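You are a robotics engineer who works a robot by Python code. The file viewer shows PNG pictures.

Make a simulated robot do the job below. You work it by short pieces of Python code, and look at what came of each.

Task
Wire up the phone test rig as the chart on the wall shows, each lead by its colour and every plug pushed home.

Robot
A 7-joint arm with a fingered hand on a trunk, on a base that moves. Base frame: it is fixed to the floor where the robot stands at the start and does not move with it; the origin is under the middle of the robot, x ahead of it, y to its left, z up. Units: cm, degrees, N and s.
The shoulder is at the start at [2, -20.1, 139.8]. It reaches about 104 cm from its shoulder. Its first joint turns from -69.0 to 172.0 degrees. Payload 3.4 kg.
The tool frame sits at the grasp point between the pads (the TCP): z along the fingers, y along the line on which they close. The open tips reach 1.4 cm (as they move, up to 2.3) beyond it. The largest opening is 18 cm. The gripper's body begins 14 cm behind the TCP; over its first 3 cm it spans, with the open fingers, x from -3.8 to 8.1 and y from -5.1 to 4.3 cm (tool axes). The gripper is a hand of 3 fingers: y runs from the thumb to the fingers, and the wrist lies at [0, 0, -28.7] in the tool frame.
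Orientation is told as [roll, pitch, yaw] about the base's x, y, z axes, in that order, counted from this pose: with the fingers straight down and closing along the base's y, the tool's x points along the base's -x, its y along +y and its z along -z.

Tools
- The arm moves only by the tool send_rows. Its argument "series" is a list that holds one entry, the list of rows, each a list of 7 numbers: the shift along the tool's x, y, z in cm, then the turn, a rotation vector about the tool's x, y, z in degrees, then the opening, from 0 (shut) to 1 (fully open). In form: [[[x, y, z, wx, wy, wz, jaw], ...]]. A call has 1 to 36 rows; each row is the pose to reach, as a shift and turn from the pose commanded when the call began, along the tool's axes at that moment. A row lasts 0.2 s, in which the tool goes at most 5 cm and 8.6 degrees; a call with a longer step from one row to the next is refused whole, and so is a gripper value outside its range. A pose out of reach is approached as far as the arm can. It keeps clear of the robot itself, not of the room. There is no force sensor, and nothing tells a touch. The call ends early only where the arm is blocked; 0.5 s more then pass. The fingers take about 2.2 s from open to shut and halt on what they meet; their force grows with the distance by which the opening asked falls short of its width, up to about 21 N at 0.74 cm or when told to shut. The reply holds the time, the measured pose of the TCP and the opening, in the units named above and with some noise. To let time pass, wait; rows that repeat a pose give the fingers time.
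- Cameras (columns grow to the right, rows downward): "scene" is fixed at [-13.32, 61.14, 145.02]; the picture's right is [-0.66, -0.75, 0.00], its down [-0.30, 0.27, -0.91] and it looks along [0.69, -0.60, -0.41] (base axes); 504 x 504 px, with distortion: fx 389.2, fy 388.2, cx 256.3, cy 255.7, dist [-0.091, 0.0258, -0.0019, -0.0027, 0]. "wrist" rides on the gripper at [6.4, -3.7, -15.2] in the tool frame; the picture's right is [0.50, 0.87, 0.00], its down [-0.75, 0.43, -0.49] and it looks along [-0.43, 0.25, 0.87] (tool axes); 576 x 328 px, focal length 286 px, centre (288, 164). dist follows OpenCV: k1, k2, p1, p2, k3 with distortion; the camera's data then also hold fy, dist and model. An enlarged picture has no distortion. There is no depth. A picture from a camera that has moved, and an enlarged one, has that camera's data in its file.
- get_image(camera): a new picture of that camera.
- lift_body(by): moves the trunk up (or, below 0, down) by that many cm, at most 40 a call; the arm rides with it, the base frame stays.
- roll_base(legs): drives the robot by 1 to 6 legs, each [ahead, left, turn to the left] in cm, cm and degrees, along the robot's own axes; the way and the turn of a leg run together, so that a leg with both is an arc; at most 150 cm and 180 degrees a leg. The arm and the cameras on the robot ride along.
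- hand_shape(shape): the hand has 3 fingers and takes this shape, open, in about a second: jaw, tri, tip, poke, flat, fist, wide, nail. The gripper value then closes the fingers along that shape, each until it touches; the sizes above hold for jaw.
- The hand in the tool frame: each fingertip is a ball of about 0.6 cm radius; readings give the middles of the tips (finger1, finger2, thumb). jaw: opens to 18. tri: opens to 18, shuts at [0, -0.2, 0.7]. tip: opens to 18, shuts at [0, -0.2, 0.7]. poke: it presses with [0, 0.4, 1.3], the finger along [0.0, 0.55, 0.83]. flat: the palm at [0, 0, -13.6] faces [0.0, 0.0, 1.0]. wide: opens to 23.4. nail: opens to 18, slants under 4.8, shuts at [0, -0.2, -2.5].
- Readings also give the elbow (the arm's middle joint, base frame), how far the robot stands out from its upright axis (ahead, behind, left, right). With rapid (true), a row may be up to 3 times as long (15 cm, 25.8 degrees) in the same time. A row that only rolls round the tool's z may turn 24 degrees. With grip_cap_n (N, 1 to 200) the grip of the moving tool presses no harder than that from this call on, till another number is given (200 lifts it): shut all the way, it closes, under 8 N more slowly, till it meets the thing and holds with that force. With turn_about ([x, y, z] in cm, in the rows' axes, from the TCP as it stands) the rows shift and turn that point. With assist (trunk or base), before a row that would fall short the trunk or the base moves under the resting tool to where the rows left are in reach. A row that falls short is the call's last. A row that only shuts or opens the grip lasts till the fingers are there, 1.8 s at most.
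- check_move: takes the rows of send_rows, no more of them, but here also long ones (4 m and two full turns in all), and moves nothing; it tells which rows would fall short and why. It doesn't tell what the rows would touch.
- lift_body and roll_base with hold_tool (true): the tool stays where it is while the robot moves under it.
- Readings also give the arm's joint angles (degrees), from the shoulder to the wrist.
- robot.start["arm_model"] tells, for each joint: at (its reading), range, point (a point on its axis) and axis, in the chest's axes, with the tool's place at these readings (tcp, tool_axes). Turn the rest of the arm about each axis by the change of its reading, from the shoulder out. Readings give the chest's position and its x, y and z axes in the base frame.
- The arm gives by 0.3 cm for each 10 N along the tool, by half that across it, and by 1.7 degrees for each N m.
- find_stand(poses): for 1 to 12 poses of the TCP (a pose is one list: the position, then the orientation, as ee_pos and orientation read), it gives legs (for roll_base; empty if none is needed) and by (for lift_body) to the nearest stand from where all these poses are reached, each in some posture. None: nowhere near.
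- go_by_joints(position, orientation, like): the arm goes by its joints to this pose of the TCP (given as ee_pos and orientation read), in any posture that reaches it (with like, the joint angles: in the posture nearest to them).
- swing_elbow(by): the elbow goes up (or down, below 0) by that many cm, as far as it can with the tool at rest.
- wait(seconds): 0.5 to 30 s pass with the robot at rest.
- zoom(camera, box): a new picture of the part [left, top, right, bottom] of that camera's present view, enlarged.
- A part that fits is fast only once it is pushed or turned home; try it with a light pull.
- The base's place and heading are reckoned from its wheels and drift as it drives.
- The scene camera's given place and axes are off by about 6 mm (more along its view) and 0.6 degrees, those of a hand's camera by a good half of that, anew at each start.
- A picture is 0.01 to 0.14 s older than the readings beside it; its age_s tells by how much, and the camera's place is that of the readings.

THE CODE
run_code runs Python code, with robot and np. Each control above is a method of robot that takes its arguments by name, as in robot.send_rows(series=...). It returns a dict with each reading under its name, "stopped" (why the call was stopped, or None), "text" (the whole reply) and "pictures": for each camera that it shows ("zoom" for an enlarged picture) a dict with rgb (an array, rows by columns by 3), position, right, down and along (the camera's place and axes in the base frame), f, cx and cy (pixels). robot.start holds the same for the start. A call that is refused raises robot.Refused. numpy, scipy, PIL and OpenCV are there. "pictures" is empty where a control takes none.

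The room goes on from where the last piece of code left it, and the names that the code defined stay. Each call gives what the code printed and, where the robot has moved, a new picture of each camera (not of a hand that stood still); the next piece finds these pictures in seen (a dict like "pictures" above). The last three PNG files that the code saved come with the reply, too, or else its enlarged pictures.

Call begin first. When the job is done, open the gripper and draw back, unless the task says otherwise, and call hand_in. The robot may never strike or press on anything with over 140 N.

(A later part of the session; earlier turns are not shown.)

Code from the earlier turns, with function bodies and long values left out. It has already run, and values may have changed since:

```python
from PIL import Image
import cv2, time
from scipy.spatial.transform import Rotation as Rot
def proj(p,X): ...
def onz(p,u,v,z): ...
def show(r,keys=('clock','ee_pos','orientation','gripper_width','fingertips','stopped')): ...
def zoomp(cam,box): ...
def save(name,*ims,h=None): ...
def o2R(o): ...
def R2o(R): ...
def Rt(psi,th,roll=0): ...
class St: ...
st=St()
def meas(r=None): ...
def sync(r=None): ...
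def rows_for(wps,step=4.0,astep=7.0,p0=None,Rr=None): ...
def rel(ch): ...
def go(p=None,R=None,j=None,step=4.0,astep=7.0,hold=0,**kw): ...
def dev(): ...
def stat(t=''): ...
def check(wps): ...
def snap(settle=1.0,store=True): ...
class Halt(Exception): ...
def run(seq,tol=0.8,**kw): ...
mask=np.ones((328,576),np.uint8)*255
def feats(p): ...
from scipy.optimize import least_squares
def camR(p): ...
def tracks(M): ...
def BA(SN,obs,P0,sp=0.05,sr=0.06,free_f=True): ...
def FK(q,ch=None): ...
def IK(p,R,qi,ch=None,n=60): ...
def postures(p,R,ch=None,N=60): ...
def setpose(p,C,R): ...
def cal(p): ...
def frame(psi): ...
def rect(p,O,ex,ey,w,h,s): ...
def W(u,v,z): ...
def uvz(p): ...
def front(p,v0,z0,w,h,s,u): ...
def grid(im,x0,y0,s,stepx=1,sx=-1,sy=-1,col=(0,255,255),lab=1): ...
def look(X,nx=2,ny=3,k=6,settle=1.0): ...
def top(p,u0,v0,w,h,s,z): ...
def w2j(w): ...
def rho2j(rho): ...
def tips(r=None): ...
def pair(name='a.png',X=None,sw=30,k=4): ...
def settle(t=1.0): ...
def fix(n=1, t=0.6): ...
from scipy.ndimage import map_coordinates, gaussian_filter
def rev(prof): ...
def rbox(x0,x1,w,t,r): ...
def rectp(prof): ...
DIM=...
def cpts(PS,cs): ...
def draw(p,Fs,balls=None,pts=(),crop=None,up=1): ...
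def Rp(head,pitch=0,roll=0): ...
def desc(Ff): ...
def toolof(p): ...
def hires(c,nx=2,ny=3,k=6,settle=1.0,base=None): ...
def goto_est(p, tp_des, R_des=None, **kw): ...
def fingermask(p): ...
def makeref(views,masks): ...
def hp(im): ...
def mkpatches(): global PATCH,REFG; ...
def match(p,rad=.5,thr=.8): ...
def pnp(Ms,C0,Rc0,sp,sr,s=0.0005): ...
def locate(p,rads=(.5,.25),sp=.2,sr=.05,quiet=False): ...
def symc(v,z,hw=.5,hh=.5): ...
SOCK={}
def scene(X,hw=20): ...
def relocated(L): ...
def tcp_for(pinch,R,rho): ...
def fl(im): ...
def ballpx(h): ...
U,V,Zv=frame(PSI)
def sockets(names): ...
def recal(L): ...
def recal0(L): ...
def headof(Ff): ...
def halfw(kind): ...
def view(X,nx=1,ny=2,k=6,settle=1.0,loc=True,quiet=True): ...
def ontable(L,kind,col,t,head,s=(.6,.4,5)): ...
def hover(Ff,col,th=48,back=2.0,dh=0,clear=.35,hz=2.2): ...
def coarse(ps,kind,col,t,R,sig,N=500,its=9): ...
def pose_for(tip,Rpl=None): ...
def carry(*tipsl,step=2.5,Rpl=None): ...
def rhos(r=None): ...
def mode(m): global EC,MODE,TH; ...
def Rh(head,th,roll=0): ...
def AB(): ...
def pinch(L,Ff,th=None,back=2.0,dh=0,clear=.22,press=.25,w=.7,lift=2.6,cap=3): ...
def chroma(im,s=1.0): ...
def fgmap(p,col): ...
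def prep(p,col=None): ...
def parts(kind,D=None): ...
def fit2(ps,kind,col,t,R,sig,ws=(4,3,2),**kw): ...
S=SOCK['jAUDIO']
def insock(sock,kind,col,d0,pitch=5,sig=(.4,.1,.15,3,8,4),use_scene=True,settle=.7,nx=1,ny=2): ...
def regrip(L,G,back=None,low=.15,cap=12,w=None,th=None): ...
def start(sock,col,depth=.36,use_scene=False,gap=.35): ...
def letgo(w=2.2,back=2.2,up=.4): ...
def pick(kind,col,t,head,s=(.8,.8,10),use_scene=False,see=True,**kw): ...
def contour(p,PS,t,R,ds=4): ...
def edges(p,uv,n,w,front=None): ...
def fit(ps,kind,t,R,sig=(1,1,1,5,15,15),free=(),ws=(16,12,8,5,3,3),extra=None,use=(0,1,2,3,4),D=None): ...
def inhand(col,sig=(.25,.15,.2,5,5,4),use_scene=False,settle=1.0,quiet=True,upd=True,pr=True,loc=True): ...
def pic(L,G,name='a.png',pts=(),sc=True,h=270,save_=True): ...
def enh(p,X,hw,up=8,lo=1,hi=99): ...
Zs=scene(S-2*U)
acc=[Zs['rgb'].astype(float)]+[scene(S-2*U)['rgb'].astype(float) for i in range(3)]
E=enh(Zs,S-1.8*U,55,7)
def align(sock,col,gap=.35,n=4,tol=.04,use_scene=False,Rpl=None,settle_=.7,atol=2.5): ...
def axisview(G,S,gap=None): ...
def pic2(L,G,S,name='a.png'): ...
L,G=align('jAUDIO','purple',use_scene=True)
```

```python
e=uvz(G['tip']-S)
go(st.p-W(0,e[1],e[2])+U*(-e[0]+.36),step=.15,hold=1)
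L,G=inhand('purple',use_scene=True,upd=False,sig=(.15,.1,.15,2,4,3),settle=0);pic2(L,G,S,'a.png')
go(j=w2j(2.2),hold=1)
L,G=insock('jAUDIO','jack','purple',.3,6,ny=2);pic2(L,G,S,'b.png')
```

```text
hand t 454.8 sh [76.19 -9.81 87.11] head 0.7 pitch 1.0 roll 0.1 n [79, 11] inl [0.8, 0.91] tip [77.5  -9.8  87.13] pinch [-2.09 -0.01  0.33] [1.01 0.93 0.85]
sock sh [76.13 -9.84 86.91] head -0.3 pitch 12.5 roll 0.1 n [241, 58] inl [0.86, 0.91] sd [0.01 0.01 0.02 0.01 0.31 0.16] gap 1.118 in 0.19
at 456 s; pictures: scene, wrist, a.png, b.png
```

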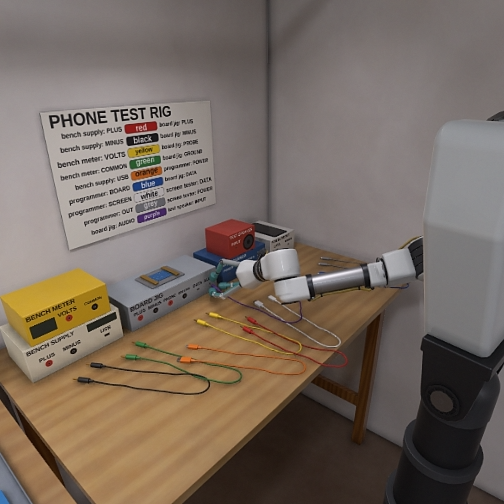

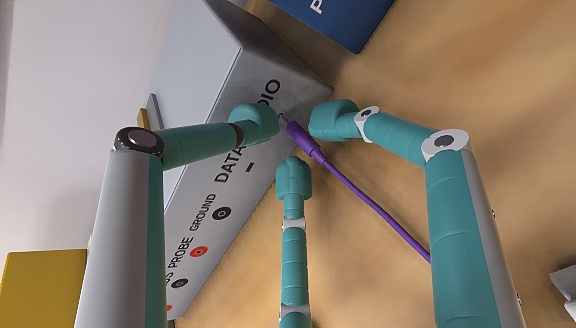

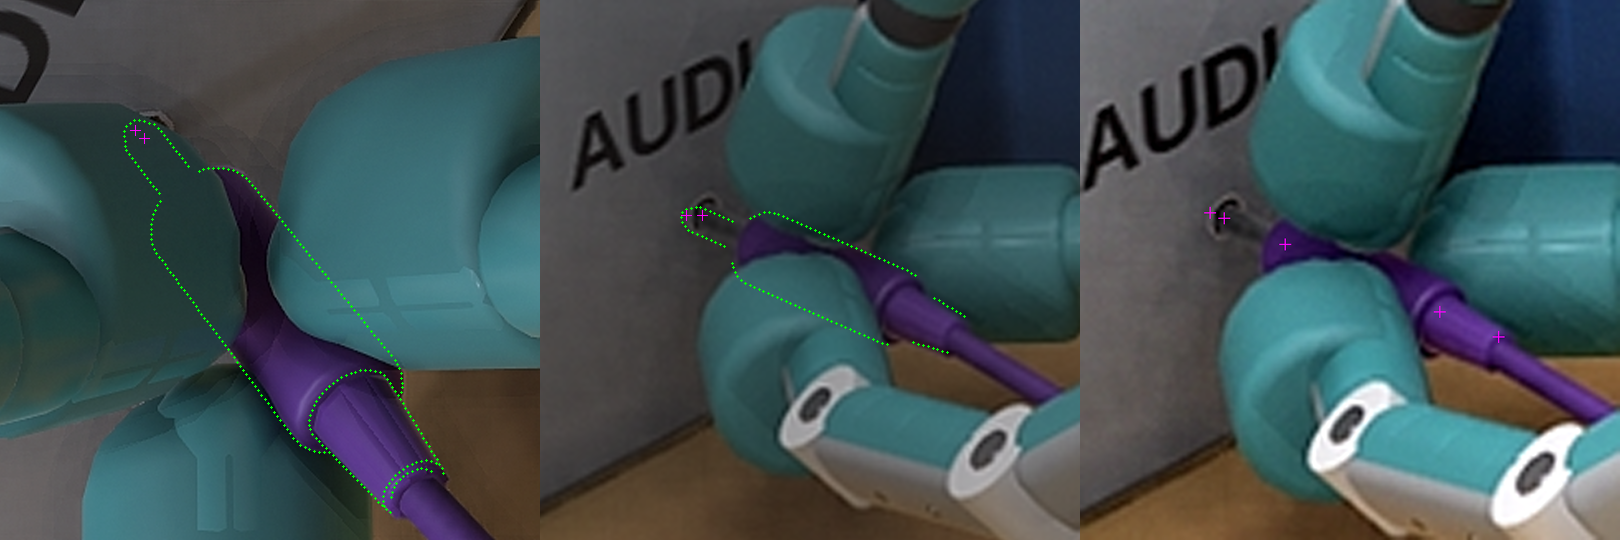

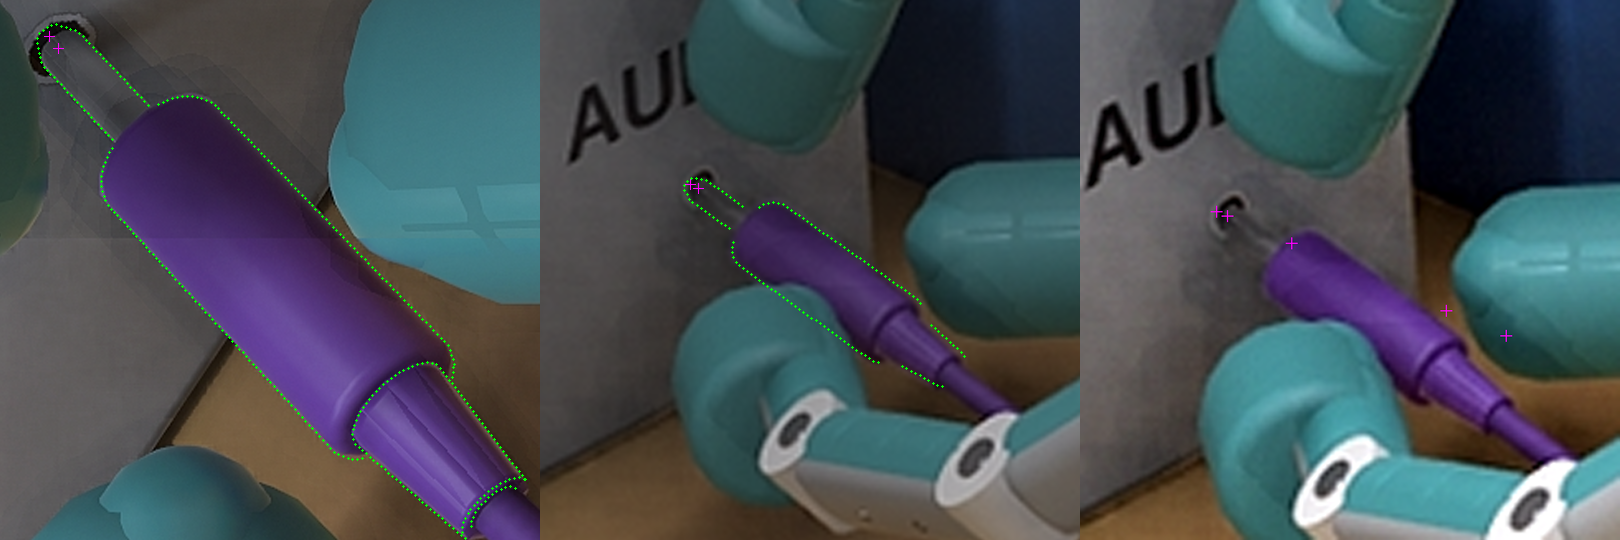

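```python
def closeto(w,cap,dw=.32,rep=2):
    w0=st.j*18;n=max(1,int((w0-w)/dw));seq=[]
    for i in range(1,n+1): seq+=[(st.p,st.R,w2j(w0+(w-w0)*i/n))]*rep
    return run(seq+[seq[-1]]*2,grip_cap_n=cap)
def cage(L,G,th=68,back=2.0,up=.08,cap=2.5,w=.6):
    R=Rh(0,th);c=G['t']-back*G['R'][:,0];tg=c+up*Zv-R@[0,0,.71]
    goto_est(L,tg,R,step=.4,astep=3,hold=2)
    L2=view(c,1,1,4.8,settle=.5);goto_est(L2,tg,hold=1)
    closeto(w,cap);print(' cage',rhos(),st.r['gripper_width'],tips().round(2).tolist(),uvz(c))
    st.g=dict(kind=G['kind'],t=R.T@(G['t']-tg),R=R.T@G['R']);return c
def two(S,k=4.8):
    L=view(S-2.3*U,1,1,k,settle=.4);E=enh(scene(S-2*U),S-2.2*U,62,3,1,99.5);tp=toolof(L)[0]
    print('t',st.r['clock'],'tool',uvz(tp),'tool-cmd',uvz(tp-st.p),rhos(),st.r['gripper_width'])
    im=L['rgb'][:,124:452]
    return np.vstack([cv2.resize(fl(im) if MODE=='rear' else im,(372,372)),draw(E,[],pts=[S-d*U for d in (0,2.65,3.65)])])
c=cage(L,G);ims=[two(S)]
e=uvz(S-c);go(st.p+W(0,e[1],e[2]),step=.2,hold=1);ims.append(two(S))
save('a.png',*ims)
```

```text
cage [1.04 1.12 1.08] 1.15 [[73.97, -10.84, 86.14], [73.97, -8.9, 86.04], [74.47, -9.89, 87.57]] [74.18 -9.83 86.48]
Traceback (most recent call last):
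  File "code60", line 17, in <module>
    c=cage(L,G);ims=[two(S)]
                     ~~~^^^
  File "code60", line 13, in two
    L=view(S-2.3*U,1,1,k,settle=.4);E=enh(scene(S-2*U),S-2.2*U,62,3,1,99.5);tp=toolof(L)[0]
  File "code35", line 8, in view
    b=snap(settle,store=False);q=cal(b)
  File "code9", line 5, in snap
    if settle: st.r=robot.wait(seconds=settle)
                    ~~~~~~~~~~^^^^^^^^^^^^^^^^
Refused: 0.4 is not a number from 0.5 to 30
at 462 s; pictures: scene, wrist, 750_zoom.png
```

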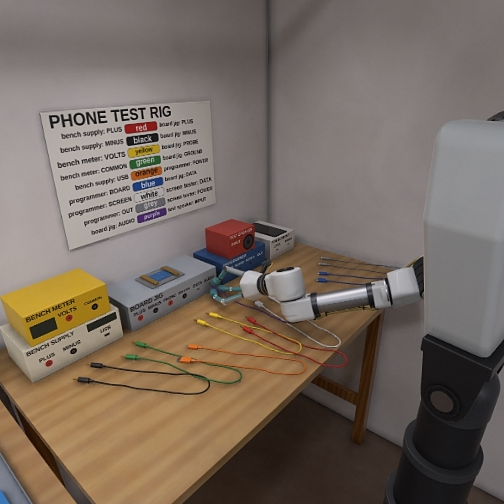

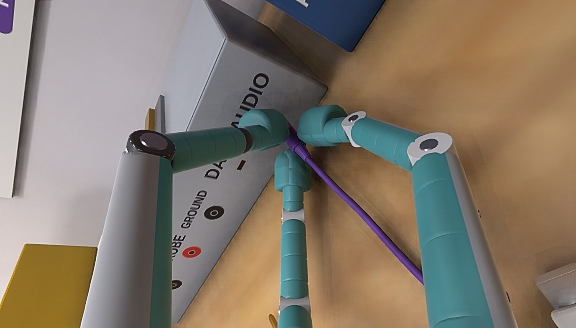

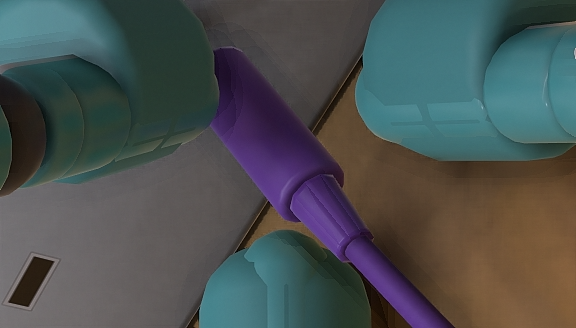

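```python
def two(S,k=4.8,se=.5):
    L=view(S-2.3*U,1,1,k,settle=se);E=enh(scene(S-2*U),S-2.2*U,62,3,1,99.5);tp=toolof(L)[0];st.L=L
    print('t',st.r['clock'],'tool',uvz(tp),'tool-cmd',uvz(tp-st.p),rhos(),st.r['gripper_width'])
    im=L['rgb'][:,124:452]
    return np.vstack([cv2.resize(fl(im) if MODE=='rear' else im,(372,372)),draw(E,[],pts=[S-d*U for d in (0,2.65,3.65)])])
def level(S,c,share=.6,fwd=.15):
    d=c-S;n=np.linalg.norm(d);rv=np.cross(d/n,-U);rv=rv/np.linalg.norm(rv)*np.arcsin(np.linalg.norm(rv))
    Q=Rot.from_rotvec(rv*share).as_matrix();off=st.R@[0,0,.71];c2=S-(n-fwd)*U
    go(st.p+off+(c2-c)-Q@off,Q@st.R,step=.2,astep=2,hold=1);return c2
c=W(74.18,-9.83,86.48);ims=[two(S)]
c2=level(S,c);ims.append(two(S))
go(grip_cap_n=7,hold=3);ims.append(two(S))
go(st.p+.3*U,step=.1,hold=1);ims.append(two(S))
save('a.png',*ims)
```

```text
t 462.1 tool [73.48 -9.82 86.84] tool-cmd [-0.17  0.11  0.03] [0.98 1.12 1.08] 1.16
t 464.5 tool [73.59 -9.83 87.62] tool-cmd [-0.17  0.12  0.02] [0.99 1.16 1.08] 1.12
t 465.9 tool [73.59 -9.83 87.63] tool-cmd [-0.18  0.12  0.02] [0.92 1.03 0.87] 0.97
t 467.3 tool [73.74 -9.81 87.65] tool-cmd [-0.32  0.15  0.04] [0.95 1.03 0.73] 0.97
at 467 s; pictures: scene, wrist, a.png
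```

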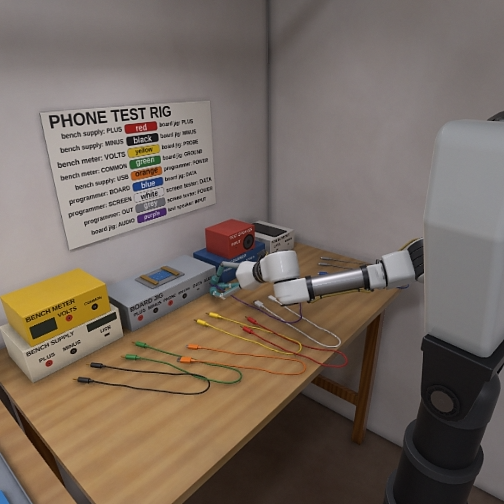

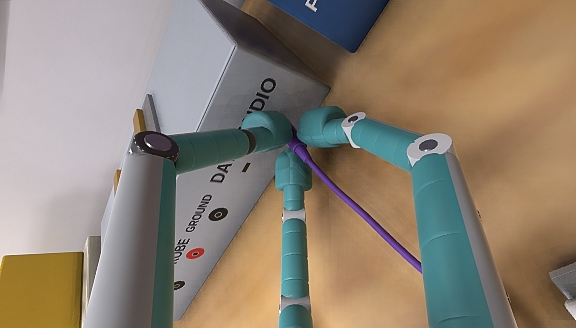

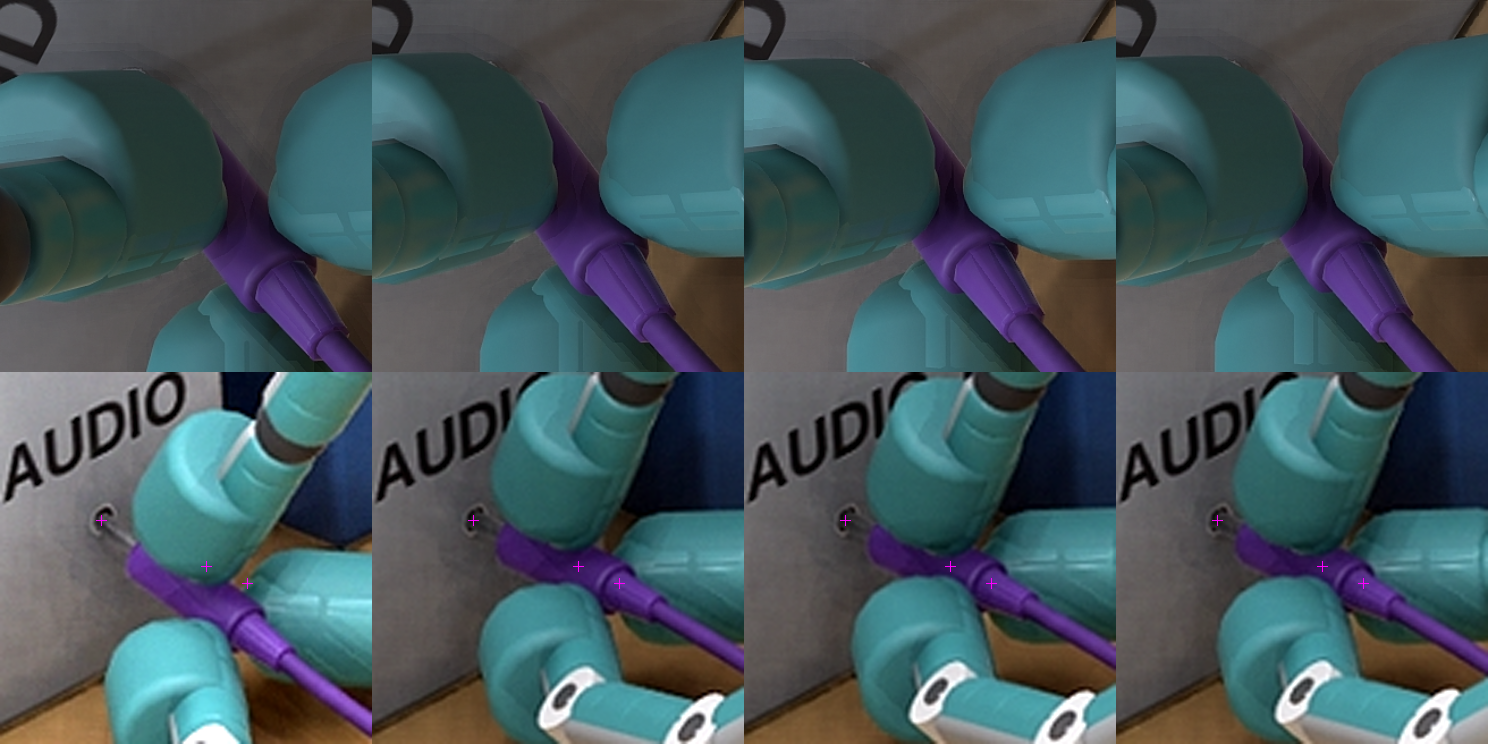

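```python
go(grip_cap_n=13,hold=3);ims=[two(S)]
for i in range(3):
    go(st.p+.3*U,step=.1,hold=1);ims.append(two(S))
save('a.png',*ims)
```

```text
t 468.7 tool [73.78 -9.81 87.68] tool-cmd [-0.28  0.14  0.07] [0.87 1.1  0.68] 1.08
t 470.3 tool [74.09 -9.85 87.62] tool-cmd [-0.27  0.1   0.02] [0.87 1.12 0.68] 1.12
t 471.9 tool [74.24 -9.81 87.6 ] tool-cmd [-0.42  0.14 -0.01] [0.87 1.03 0.68] 1.02
t 473.2 tool [74.35 -9.79 87.66] tool-cmd [-0.62  0.17  0.06] [0.99 1.03 0.68] 1.02
at 473 s; pictures: scene, wrist, a.png
```

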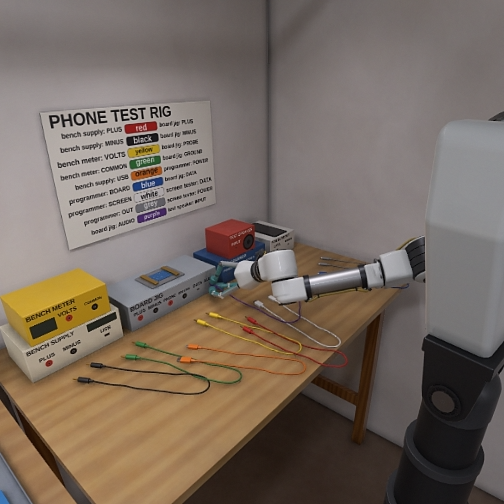

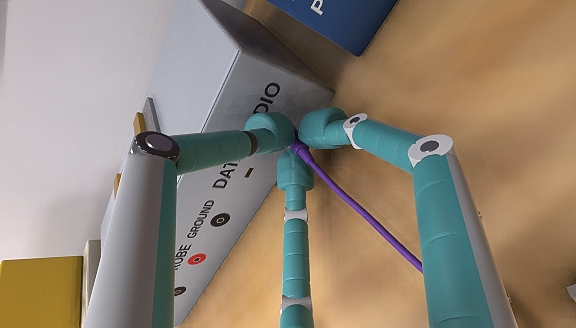

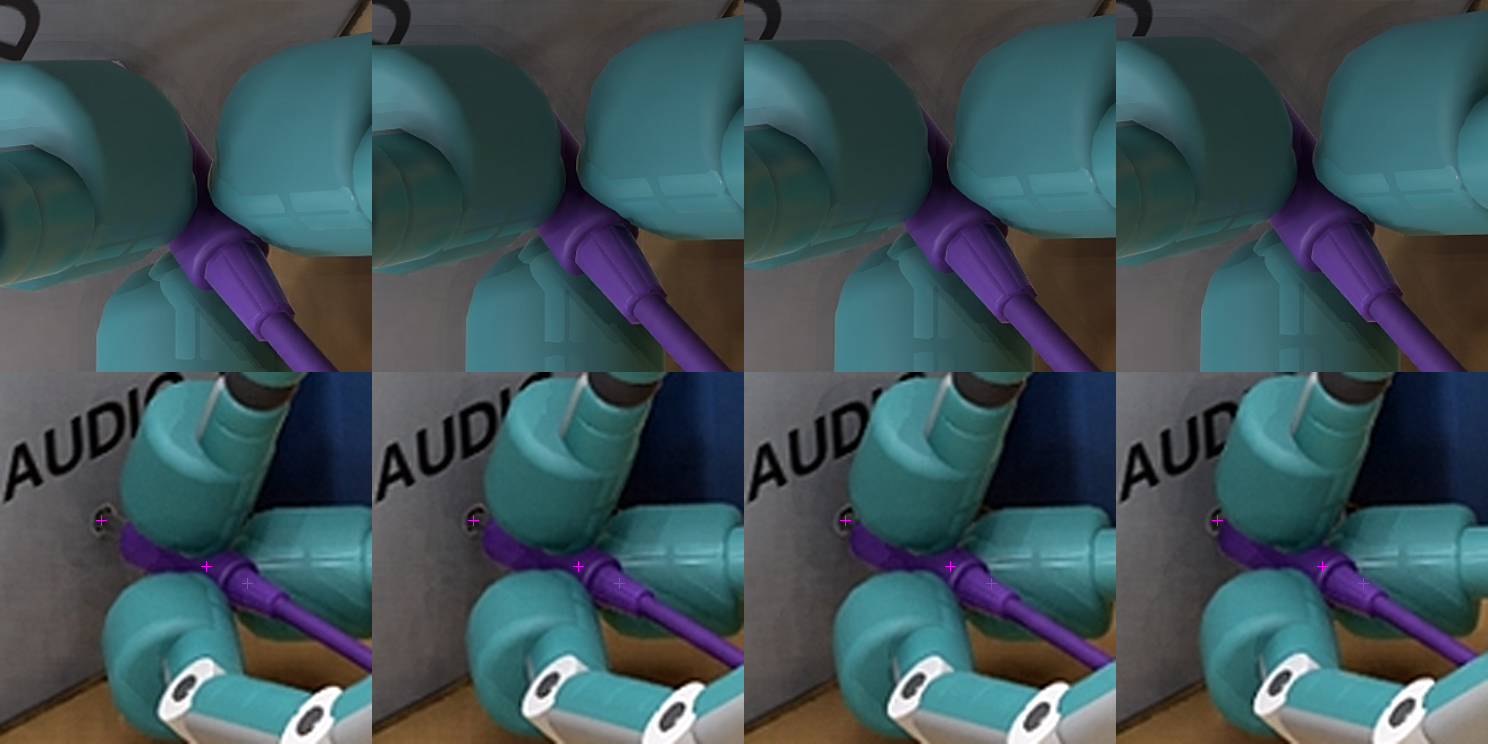

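```python
def gapfit(sock,kind,col,L,g0,use_scene=True,pr=True,sx=.3):
    S=SOCK[sock];R=Rp(0);t=S-U*g0;ps=[L]+([scene(S-2*U)] if use_scene else [])
    if use_scene: ps[1]['inner']=False
    sig=[sx,.05,.05,.01 if 'R' in DIM[kind] else 1.5,2,2]
    G=fit2(ps,kind,col,t,R,sig=sig);G['ps']=ps;G['gap']=(S-G['t'])@U
    if pr: print('   gap',round(G['gap'],3),desc(G).split(' sd')[0])
    return G
G=gapfit('jAUDIO','jack','purple',st.L,.3);ims=[]
for i in range(3):
    go(st.p+.25*U,step=.1,hold=1);ims.append(two(S));G=gapfit('jAUDIO','jack','purple',st.L,G['gap'])
    if uvz(toolof(st.L)[0]-st.p)[0]<-1.1: break
save('a.png',*ims)
```

```text
gap 0.56 sh [76.69 -9.82 87.2 ] head -1.1 pitch 1.0 roll 0.0 n [80, 9] inl [0.9, 0.67]
t 475.2 tool [74.55 -9.81 87.68] tool-cmd [-0.66  0.14  0.07] [0.99 1.11 0.55] 1.07
   gap 0.458 sh [76.79 -9.83 87.2 ] head -0.3 pitch 1.0 roll 0.0 n [80, 11] inl [0.89, 0.64]
t 476.5 tool [74.66 -9.81 87.66] tool-cmd [-0.8   0.14  0.06] [1.1  1.11 0.55] 1.1
   gap 0.458 sh [76.79 -9.83 87.19] head -0.1 pitch 1.6 roll 0.0 n [84, 10] inl [0.82, 0.5]
t 478.2 tool [74.92 -9.82 87.7 ] tool-cmd [-0.79  0.13  0.1 ] [1.02 1.11 0.42] 1.28
   gap 0.395 sh [76.86 -9.83 87.18] head -0.4 pitch 2.1 roll 0.0 n [85, 10] inl [0.86, 1.0]
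at 478 s; pictures: scene, wrist, a.png
```

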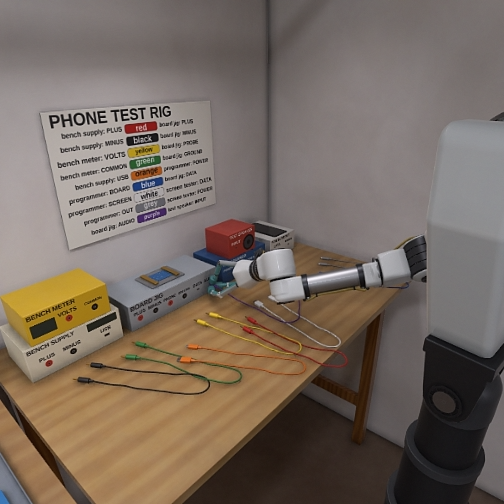

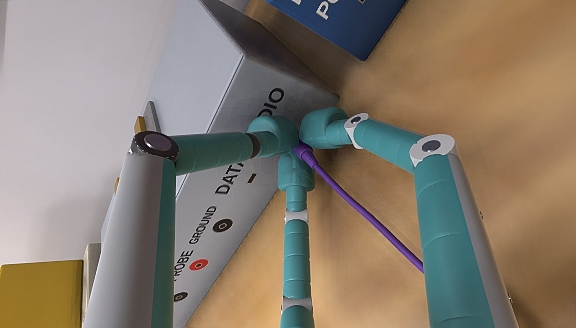

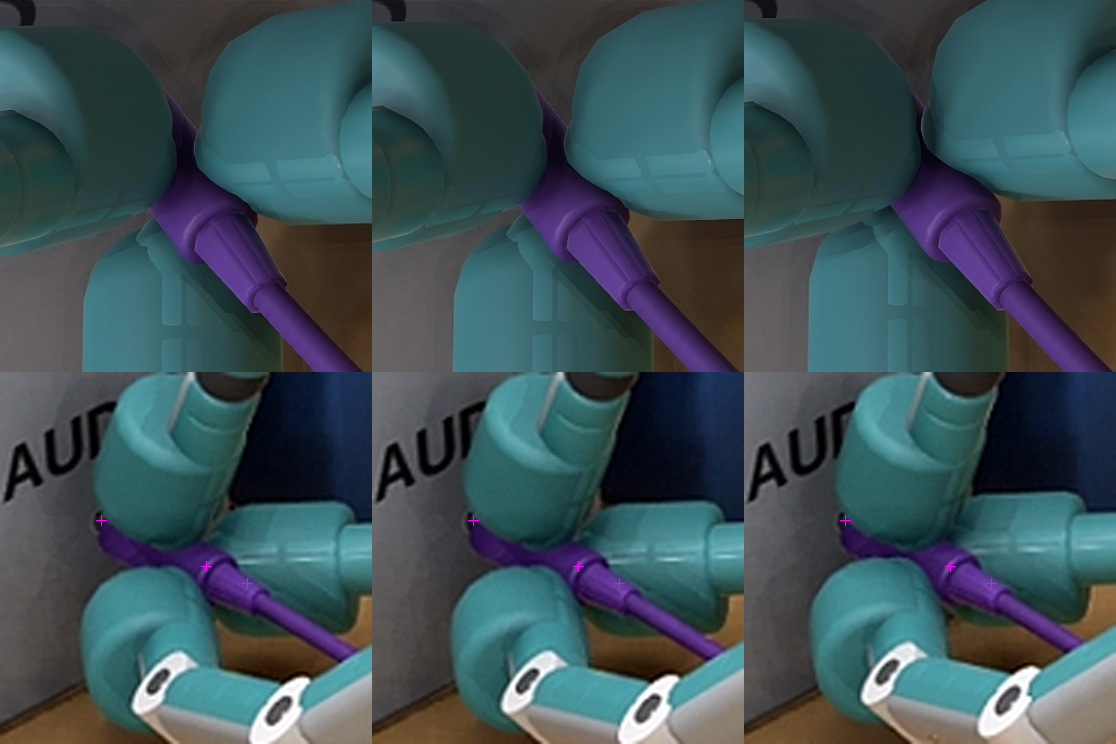

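```python
go(st.p-.55*U,step=.3,hold=1);go(j=w2j(2.2),hold=1);go(st.p-.6*U,step=.3)
L,G=insock('jAUDIO','jack','purple',.9,0,sig=(.3,.06,.06,2,3,3),ny=2);pic2(L,G,S)
```

```text
sock sh [76.9  -9.85 87.19] head -0.3 pitch 0.9 roll 0.0 n [176, 46] inl [0.84, 1.0] sd [0.02 0.01 0.02 0.01 0.43 0.24] gap 0.355 in 0.96
at 482 s; pictures: scene, wrist, a.png
```

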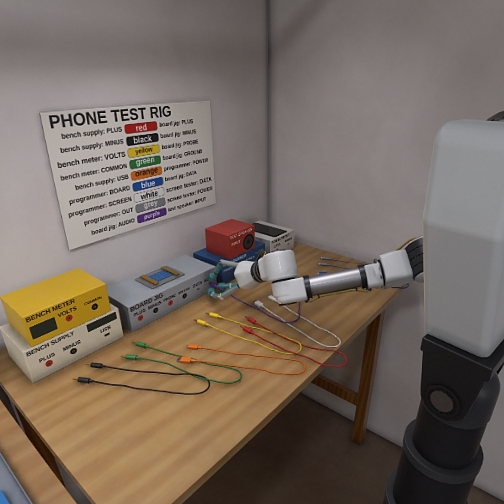

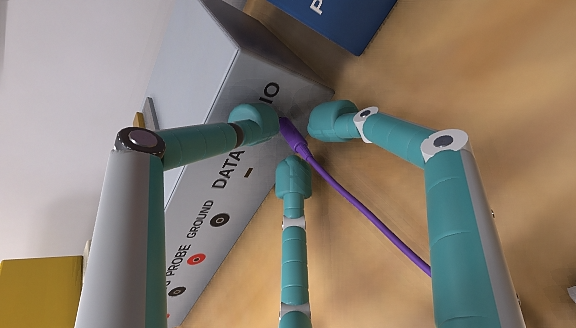

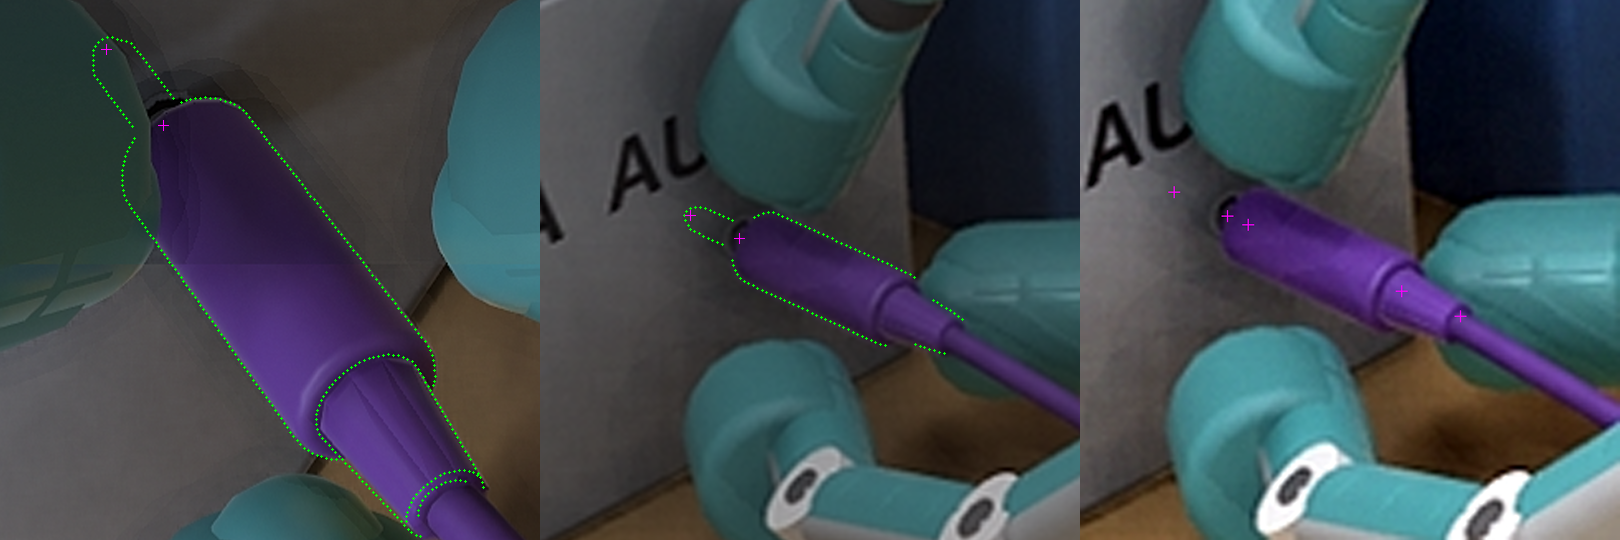

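```python
c=cage(L,G,th=72,back=2.9,up=0,cap=6,w=.4);go(grip_cap_n=20,hold=3)
ims=[two(S)];G=gapfit('jAUDIO','jack','purple',st.L,G['gap']);d0=uvz(toolof(st.L)[0]-st.p)[0]
for i in range(4):
    go(st.p+.35*U,step=.12,hold=1);ims.append(two(S));G=gapfit('jAUDIO','jack','purple',st.L,G['gap'])
    if uvz(toolof(st.L)[0]-st.p)[0]-d0<-.95: break
save('a.png',*ims)
```

```text
cage [0.84 0.82 0.93] 0.71 [[74.03, -10.65, 86.76], [73.99, -9.22, 86.82], [74.5, -9.95, 88.05]] [74.   -9.83 87.14]
t 489.2 tool [73.43 -9.83 87.41] tool-cmd [-0.09  0.14  0.04] [0.84 0.82 0.81] 0.73
   gap 0.411 sh [76.84 -9.84 87.2 ] head 0.2 pitch 1.2 roll -0.0 n [61, 16] inl [0.89, 1.0]
t 490.9 tool [73.49 -9.8  87.38] tool-cmd [-0.38  0.16  0.01] [0.84 0.82 0.81] 0.73
   gap 0.432 sh [76.82 -9.84 87.2 ] head -0.1 pitch 1.6 roll 0.0 n [62, 17] inl [0.89, 0.94]
t 492.2 tool [73.55 -9.82 87.38] tool-cmd [-0.67  0.14  0.02] [0.82 0.82 0.69] 0.73
   gap 0.42 sh [76.83 -9.84 87.19] head 0.2 pitch 1.6 roll -0.0 n [61, 15] inl [0.87, 0.93]
t 493.9 tool [73.69 -9.81 87.37] tool-cmd [-0.88  0.16  0.  ] [0.82 0.63 0.7 ] 0.93
   gap 0.386 sh [76.87 -9.85 87.19] head 0.2 pitch 2.1 roll -0.0 n [56, 14] inl [0.82, 0.93]
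t 495.4 tool [73.9  -9.82 87.43] tool-cmd [-1.02  0.15  0.06] [0.75 0.88 0.59] 0.88
   gap 0.214 sh [77.04 -9.87 87.18] head -0.2 pitch 1.9 roll 0.0 n [60, 14] inl [0.85, 0.93]
at 495 s; pictures: scene, wrist, a.png
```

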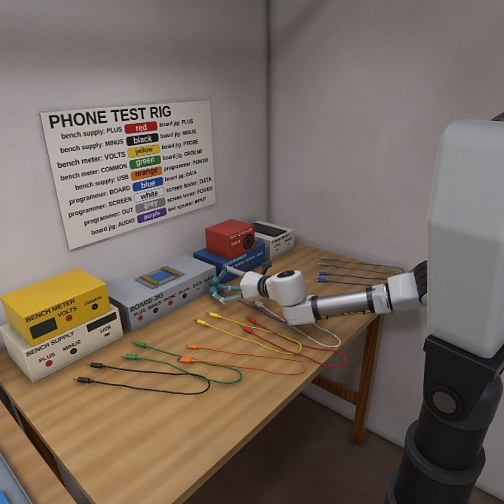

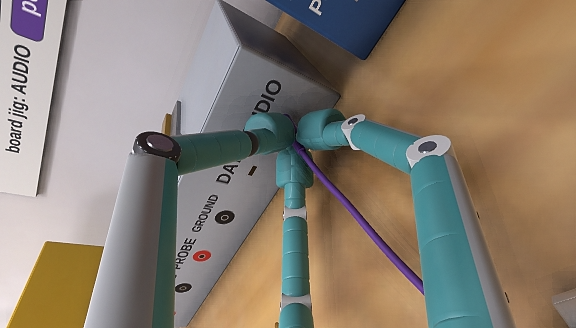

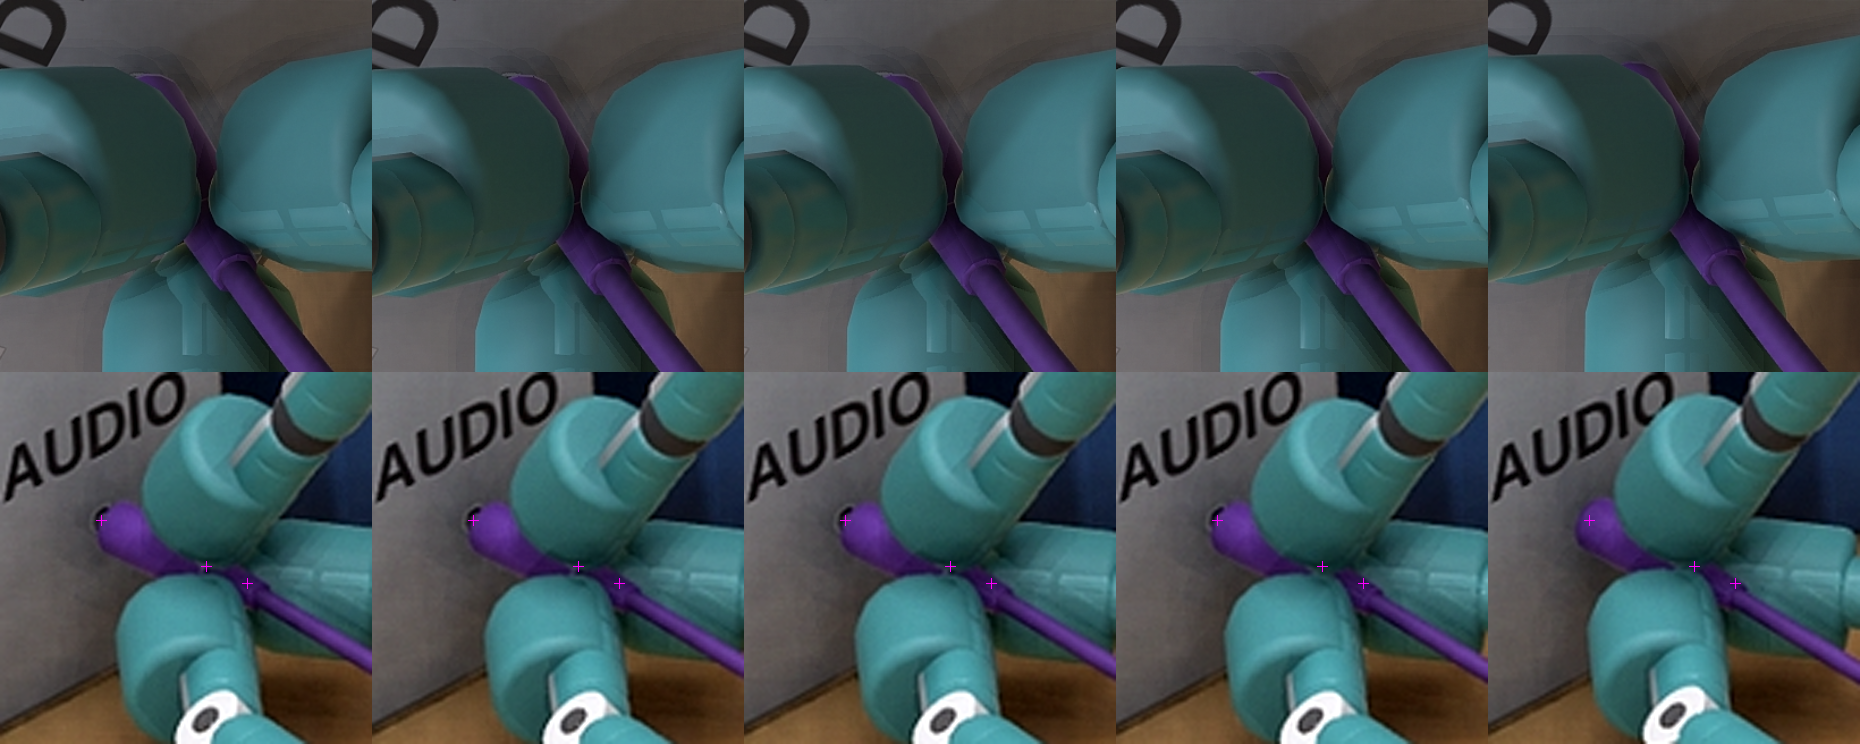

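```python
ims=[]
for i in range(2):
    go(st.p+.3*U,step=.12,hold=1);ims.append(two(S));G=gapfit('jAUDIO','jack','purple',st.L,G['gap'])
    if uvz(toolof(st.L)[0]-st.p)[0]-d0<-1.2: break
save('a.png',*ims)
go(st.p-1.0*U,step=.3,hold=1);go(j=w2j(2.2),hold=1);go(st.p-.6*U,step=.3)
L,G=insock('jAUDIO','jack','purple',1.2,0,sig=(.3,.06,.06,2,3,3),ny=2);pic2(L,G,S,'b.png')
```

```text
t 496.8 tool [74.09 -9.79 87.37] tool-cmd [-1.13  0.18  0.  ] [0.75 0.79 0.59] 0.92
   gap 0.077 sh [77.18 -9.86 87.17] head 0.0 pitch 2.5 roll -0.0 n [55, 14] inl [0.8, 0.86]
t 498.2 tool [74.13 -9.8  87.38] tool-cmd [-1.39  0.16  0.02] [0.84 0.79 0.49] 1.04
   gap 0.089 sh [77.16 -9.87 87.17] head 0.1 pitch 2.7 roll -0.0 n [54, 16] inl [0.85, 0.81]
sock sh [77.25 -9.85 87.19] head -0.1 pitch 1.0 roll 0.0 n [155, 55] inl [0.85, 1.0] sd [0.03 0.01 0.02 0.01 0.42 0.26] gap 0.001 in 1.31
at 502 s; pictures: scene, wrist, a.png, b.png
```

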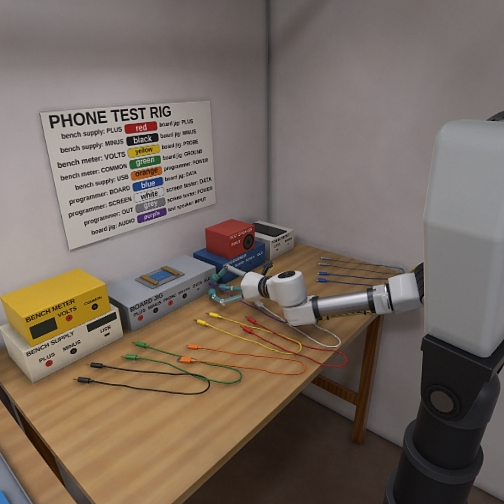

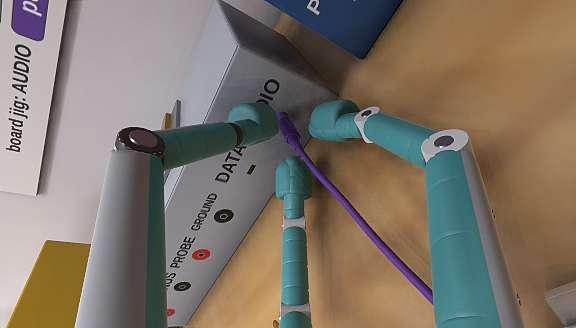

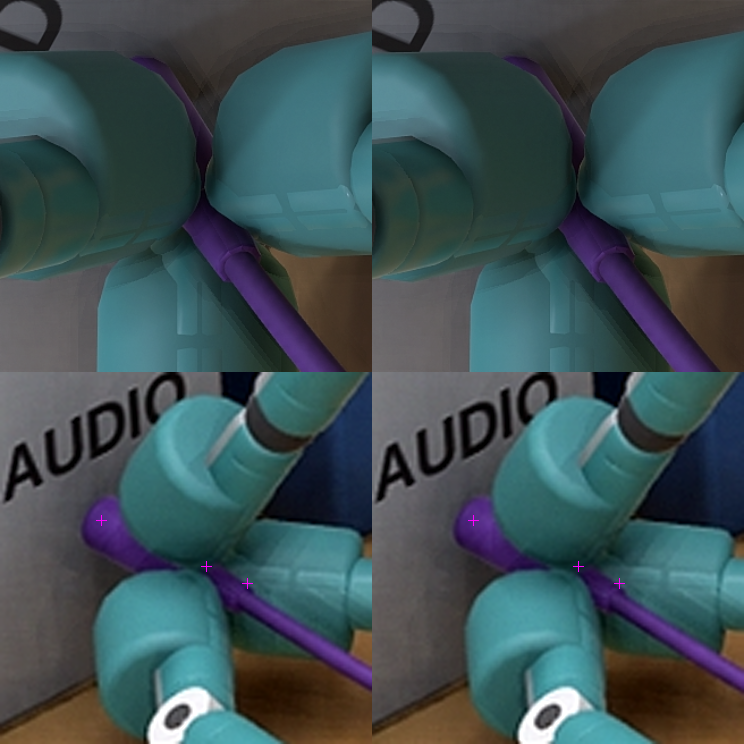

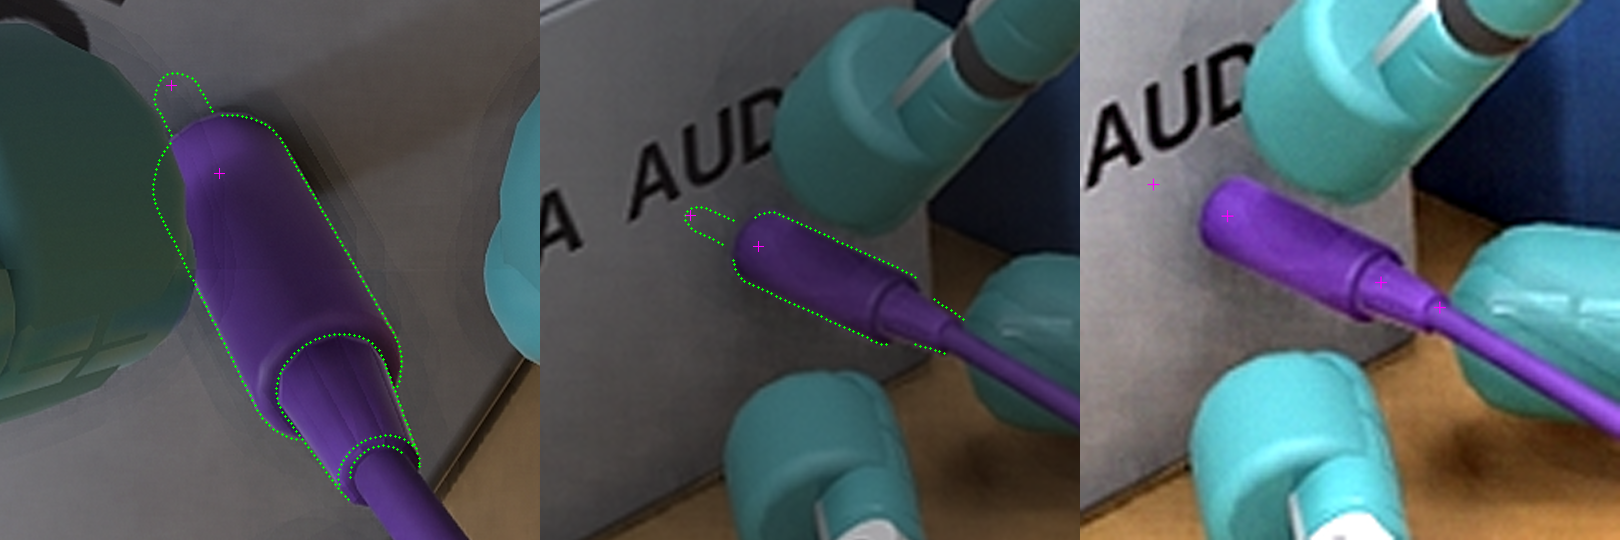

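```python
def away(z=93,back=1.5):
    go(st.p+W(-back,0,2.5),step=1);p=st.p.copy();p[2]=max(z,p[2]);go(p,Rh(0,55),step=2)
def survey(vs,u=58,z=100,j=.85,name='a.png',u0=79,h=48,s=16):
    P=[]
    for v in vs:
        go(W(u,v,z),Rh(0,30),j=j,step=3,astep=6);b=snap(1.2,False);P.append(cal(b))
    v0=max(vs)+22;w=v0-min(vs)+14;A=[];Wt=[]
    xs,ys=np.meshgrid((np.arange(int(w*s))+.5)/s,(np.arange(int(h*s))+.5)/s);X=W(u0,v0,84.4)-xs[...,None]*V-ys[...,None]*U
    for p in P:
        q=dict(p);q['rgb']=mask;m=cv2.erode((rect(q,W(u0,v0,84.4),-V,-U,w,h,s)>250).astype(np.uint8),np.ones((5,5),np.uint8))
        A.append(rect(p,W(u0,v0,84.4),-V,-U,w,h,s));Wt.append(m/np.linalg.norm(X-p['position'],axis=2))
    k=np.argmax(Wt,0);im=np.take_along_axis(np.array(A),k[None,...,None],0)[0]*(np.max(Wt,0)>0)[...,None]
    Image.fromarray(grid(im.astype(np.uint8),v0,u0,s,lab=5)).save(name);return P
away();P=survey([-12,-22,-32,-42],z=104)
```

```text
at 516 s; pictures: scene, wrist, a.png
```

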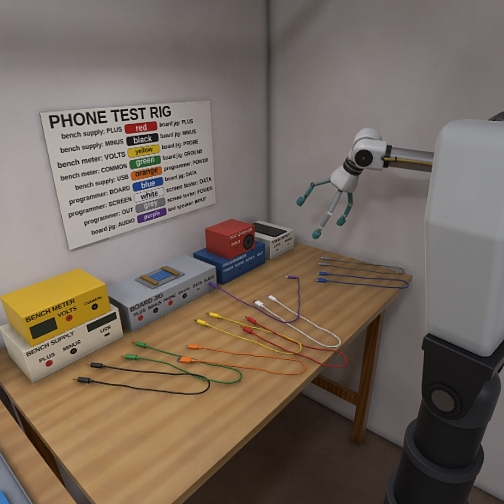

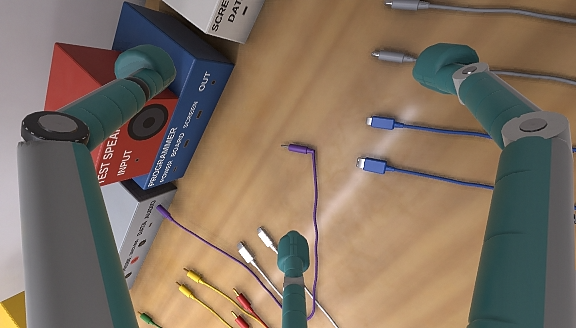

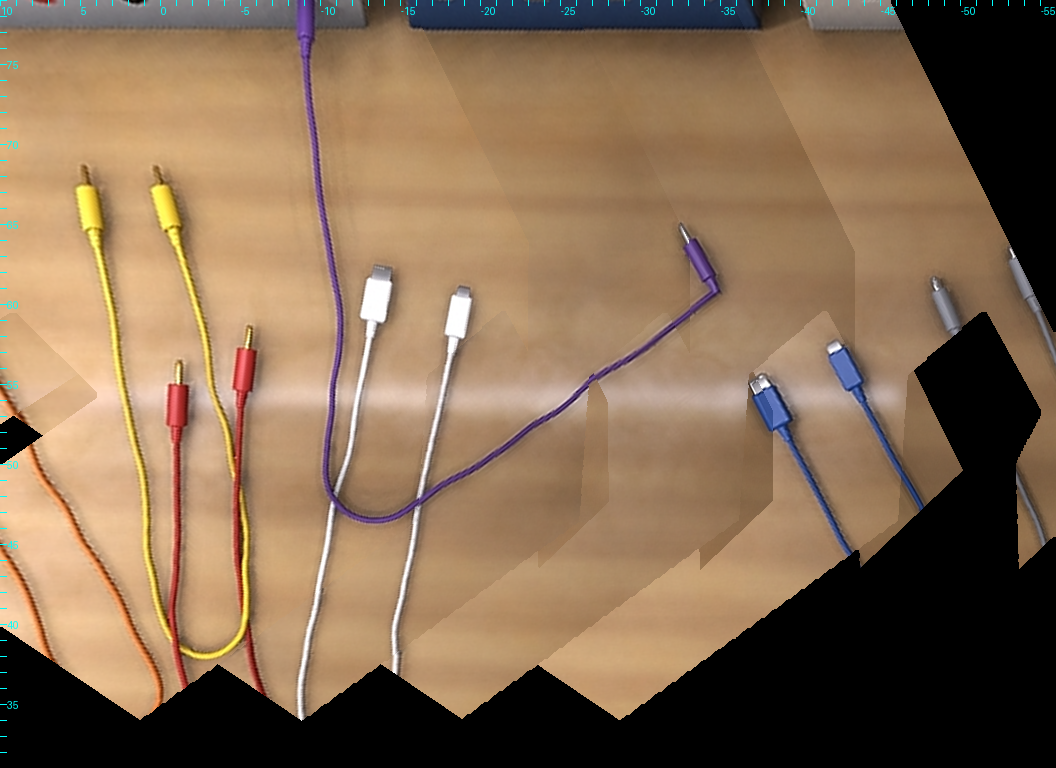

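```python
go(j=rho2j(1.7))
L,G=pick('jack','purple',W(64.1,-32.6,84.5),25,lift=1.2,see=False,use_scene=True);pic(L,G,'a.png')
```

```text
hover sh [ 63.82 -33.12  84.51] head 28.6 pitch -0.0 roll 0.0 n [148] inl [0.9] sd [0.02 0.01 0.02 0.02 0.48 0.28]
 down [[62.61, -35.26, 84.76], [61.4, -32.89, 84.7], [63.12, -33.44, 86.55]] [-0.17  0.17  0.33]
 shut t 531.4 [[62.66, -34.89, 84.75], [61.69, -33.33, 84.75], [62.49, -33.98, 85.58]] [0.92 1.01 0.57] 0.85 dev [-0.12  0.06  0.13]
 up [0.76 0.84 0.94] 0.8
hand t 533.2 sh [ 63.87 -33.3   85.21] head 38.2 pitch -5.2 roll 0.5 n [82, 14] inl [0.79, 1.0] tip [ 64.9  -32.49  85.1 ] pinch [-2.03  0.36  0.47] [1.1  0.97 0.91]
at 533 s; pictures: scene, wrist, a.png
```

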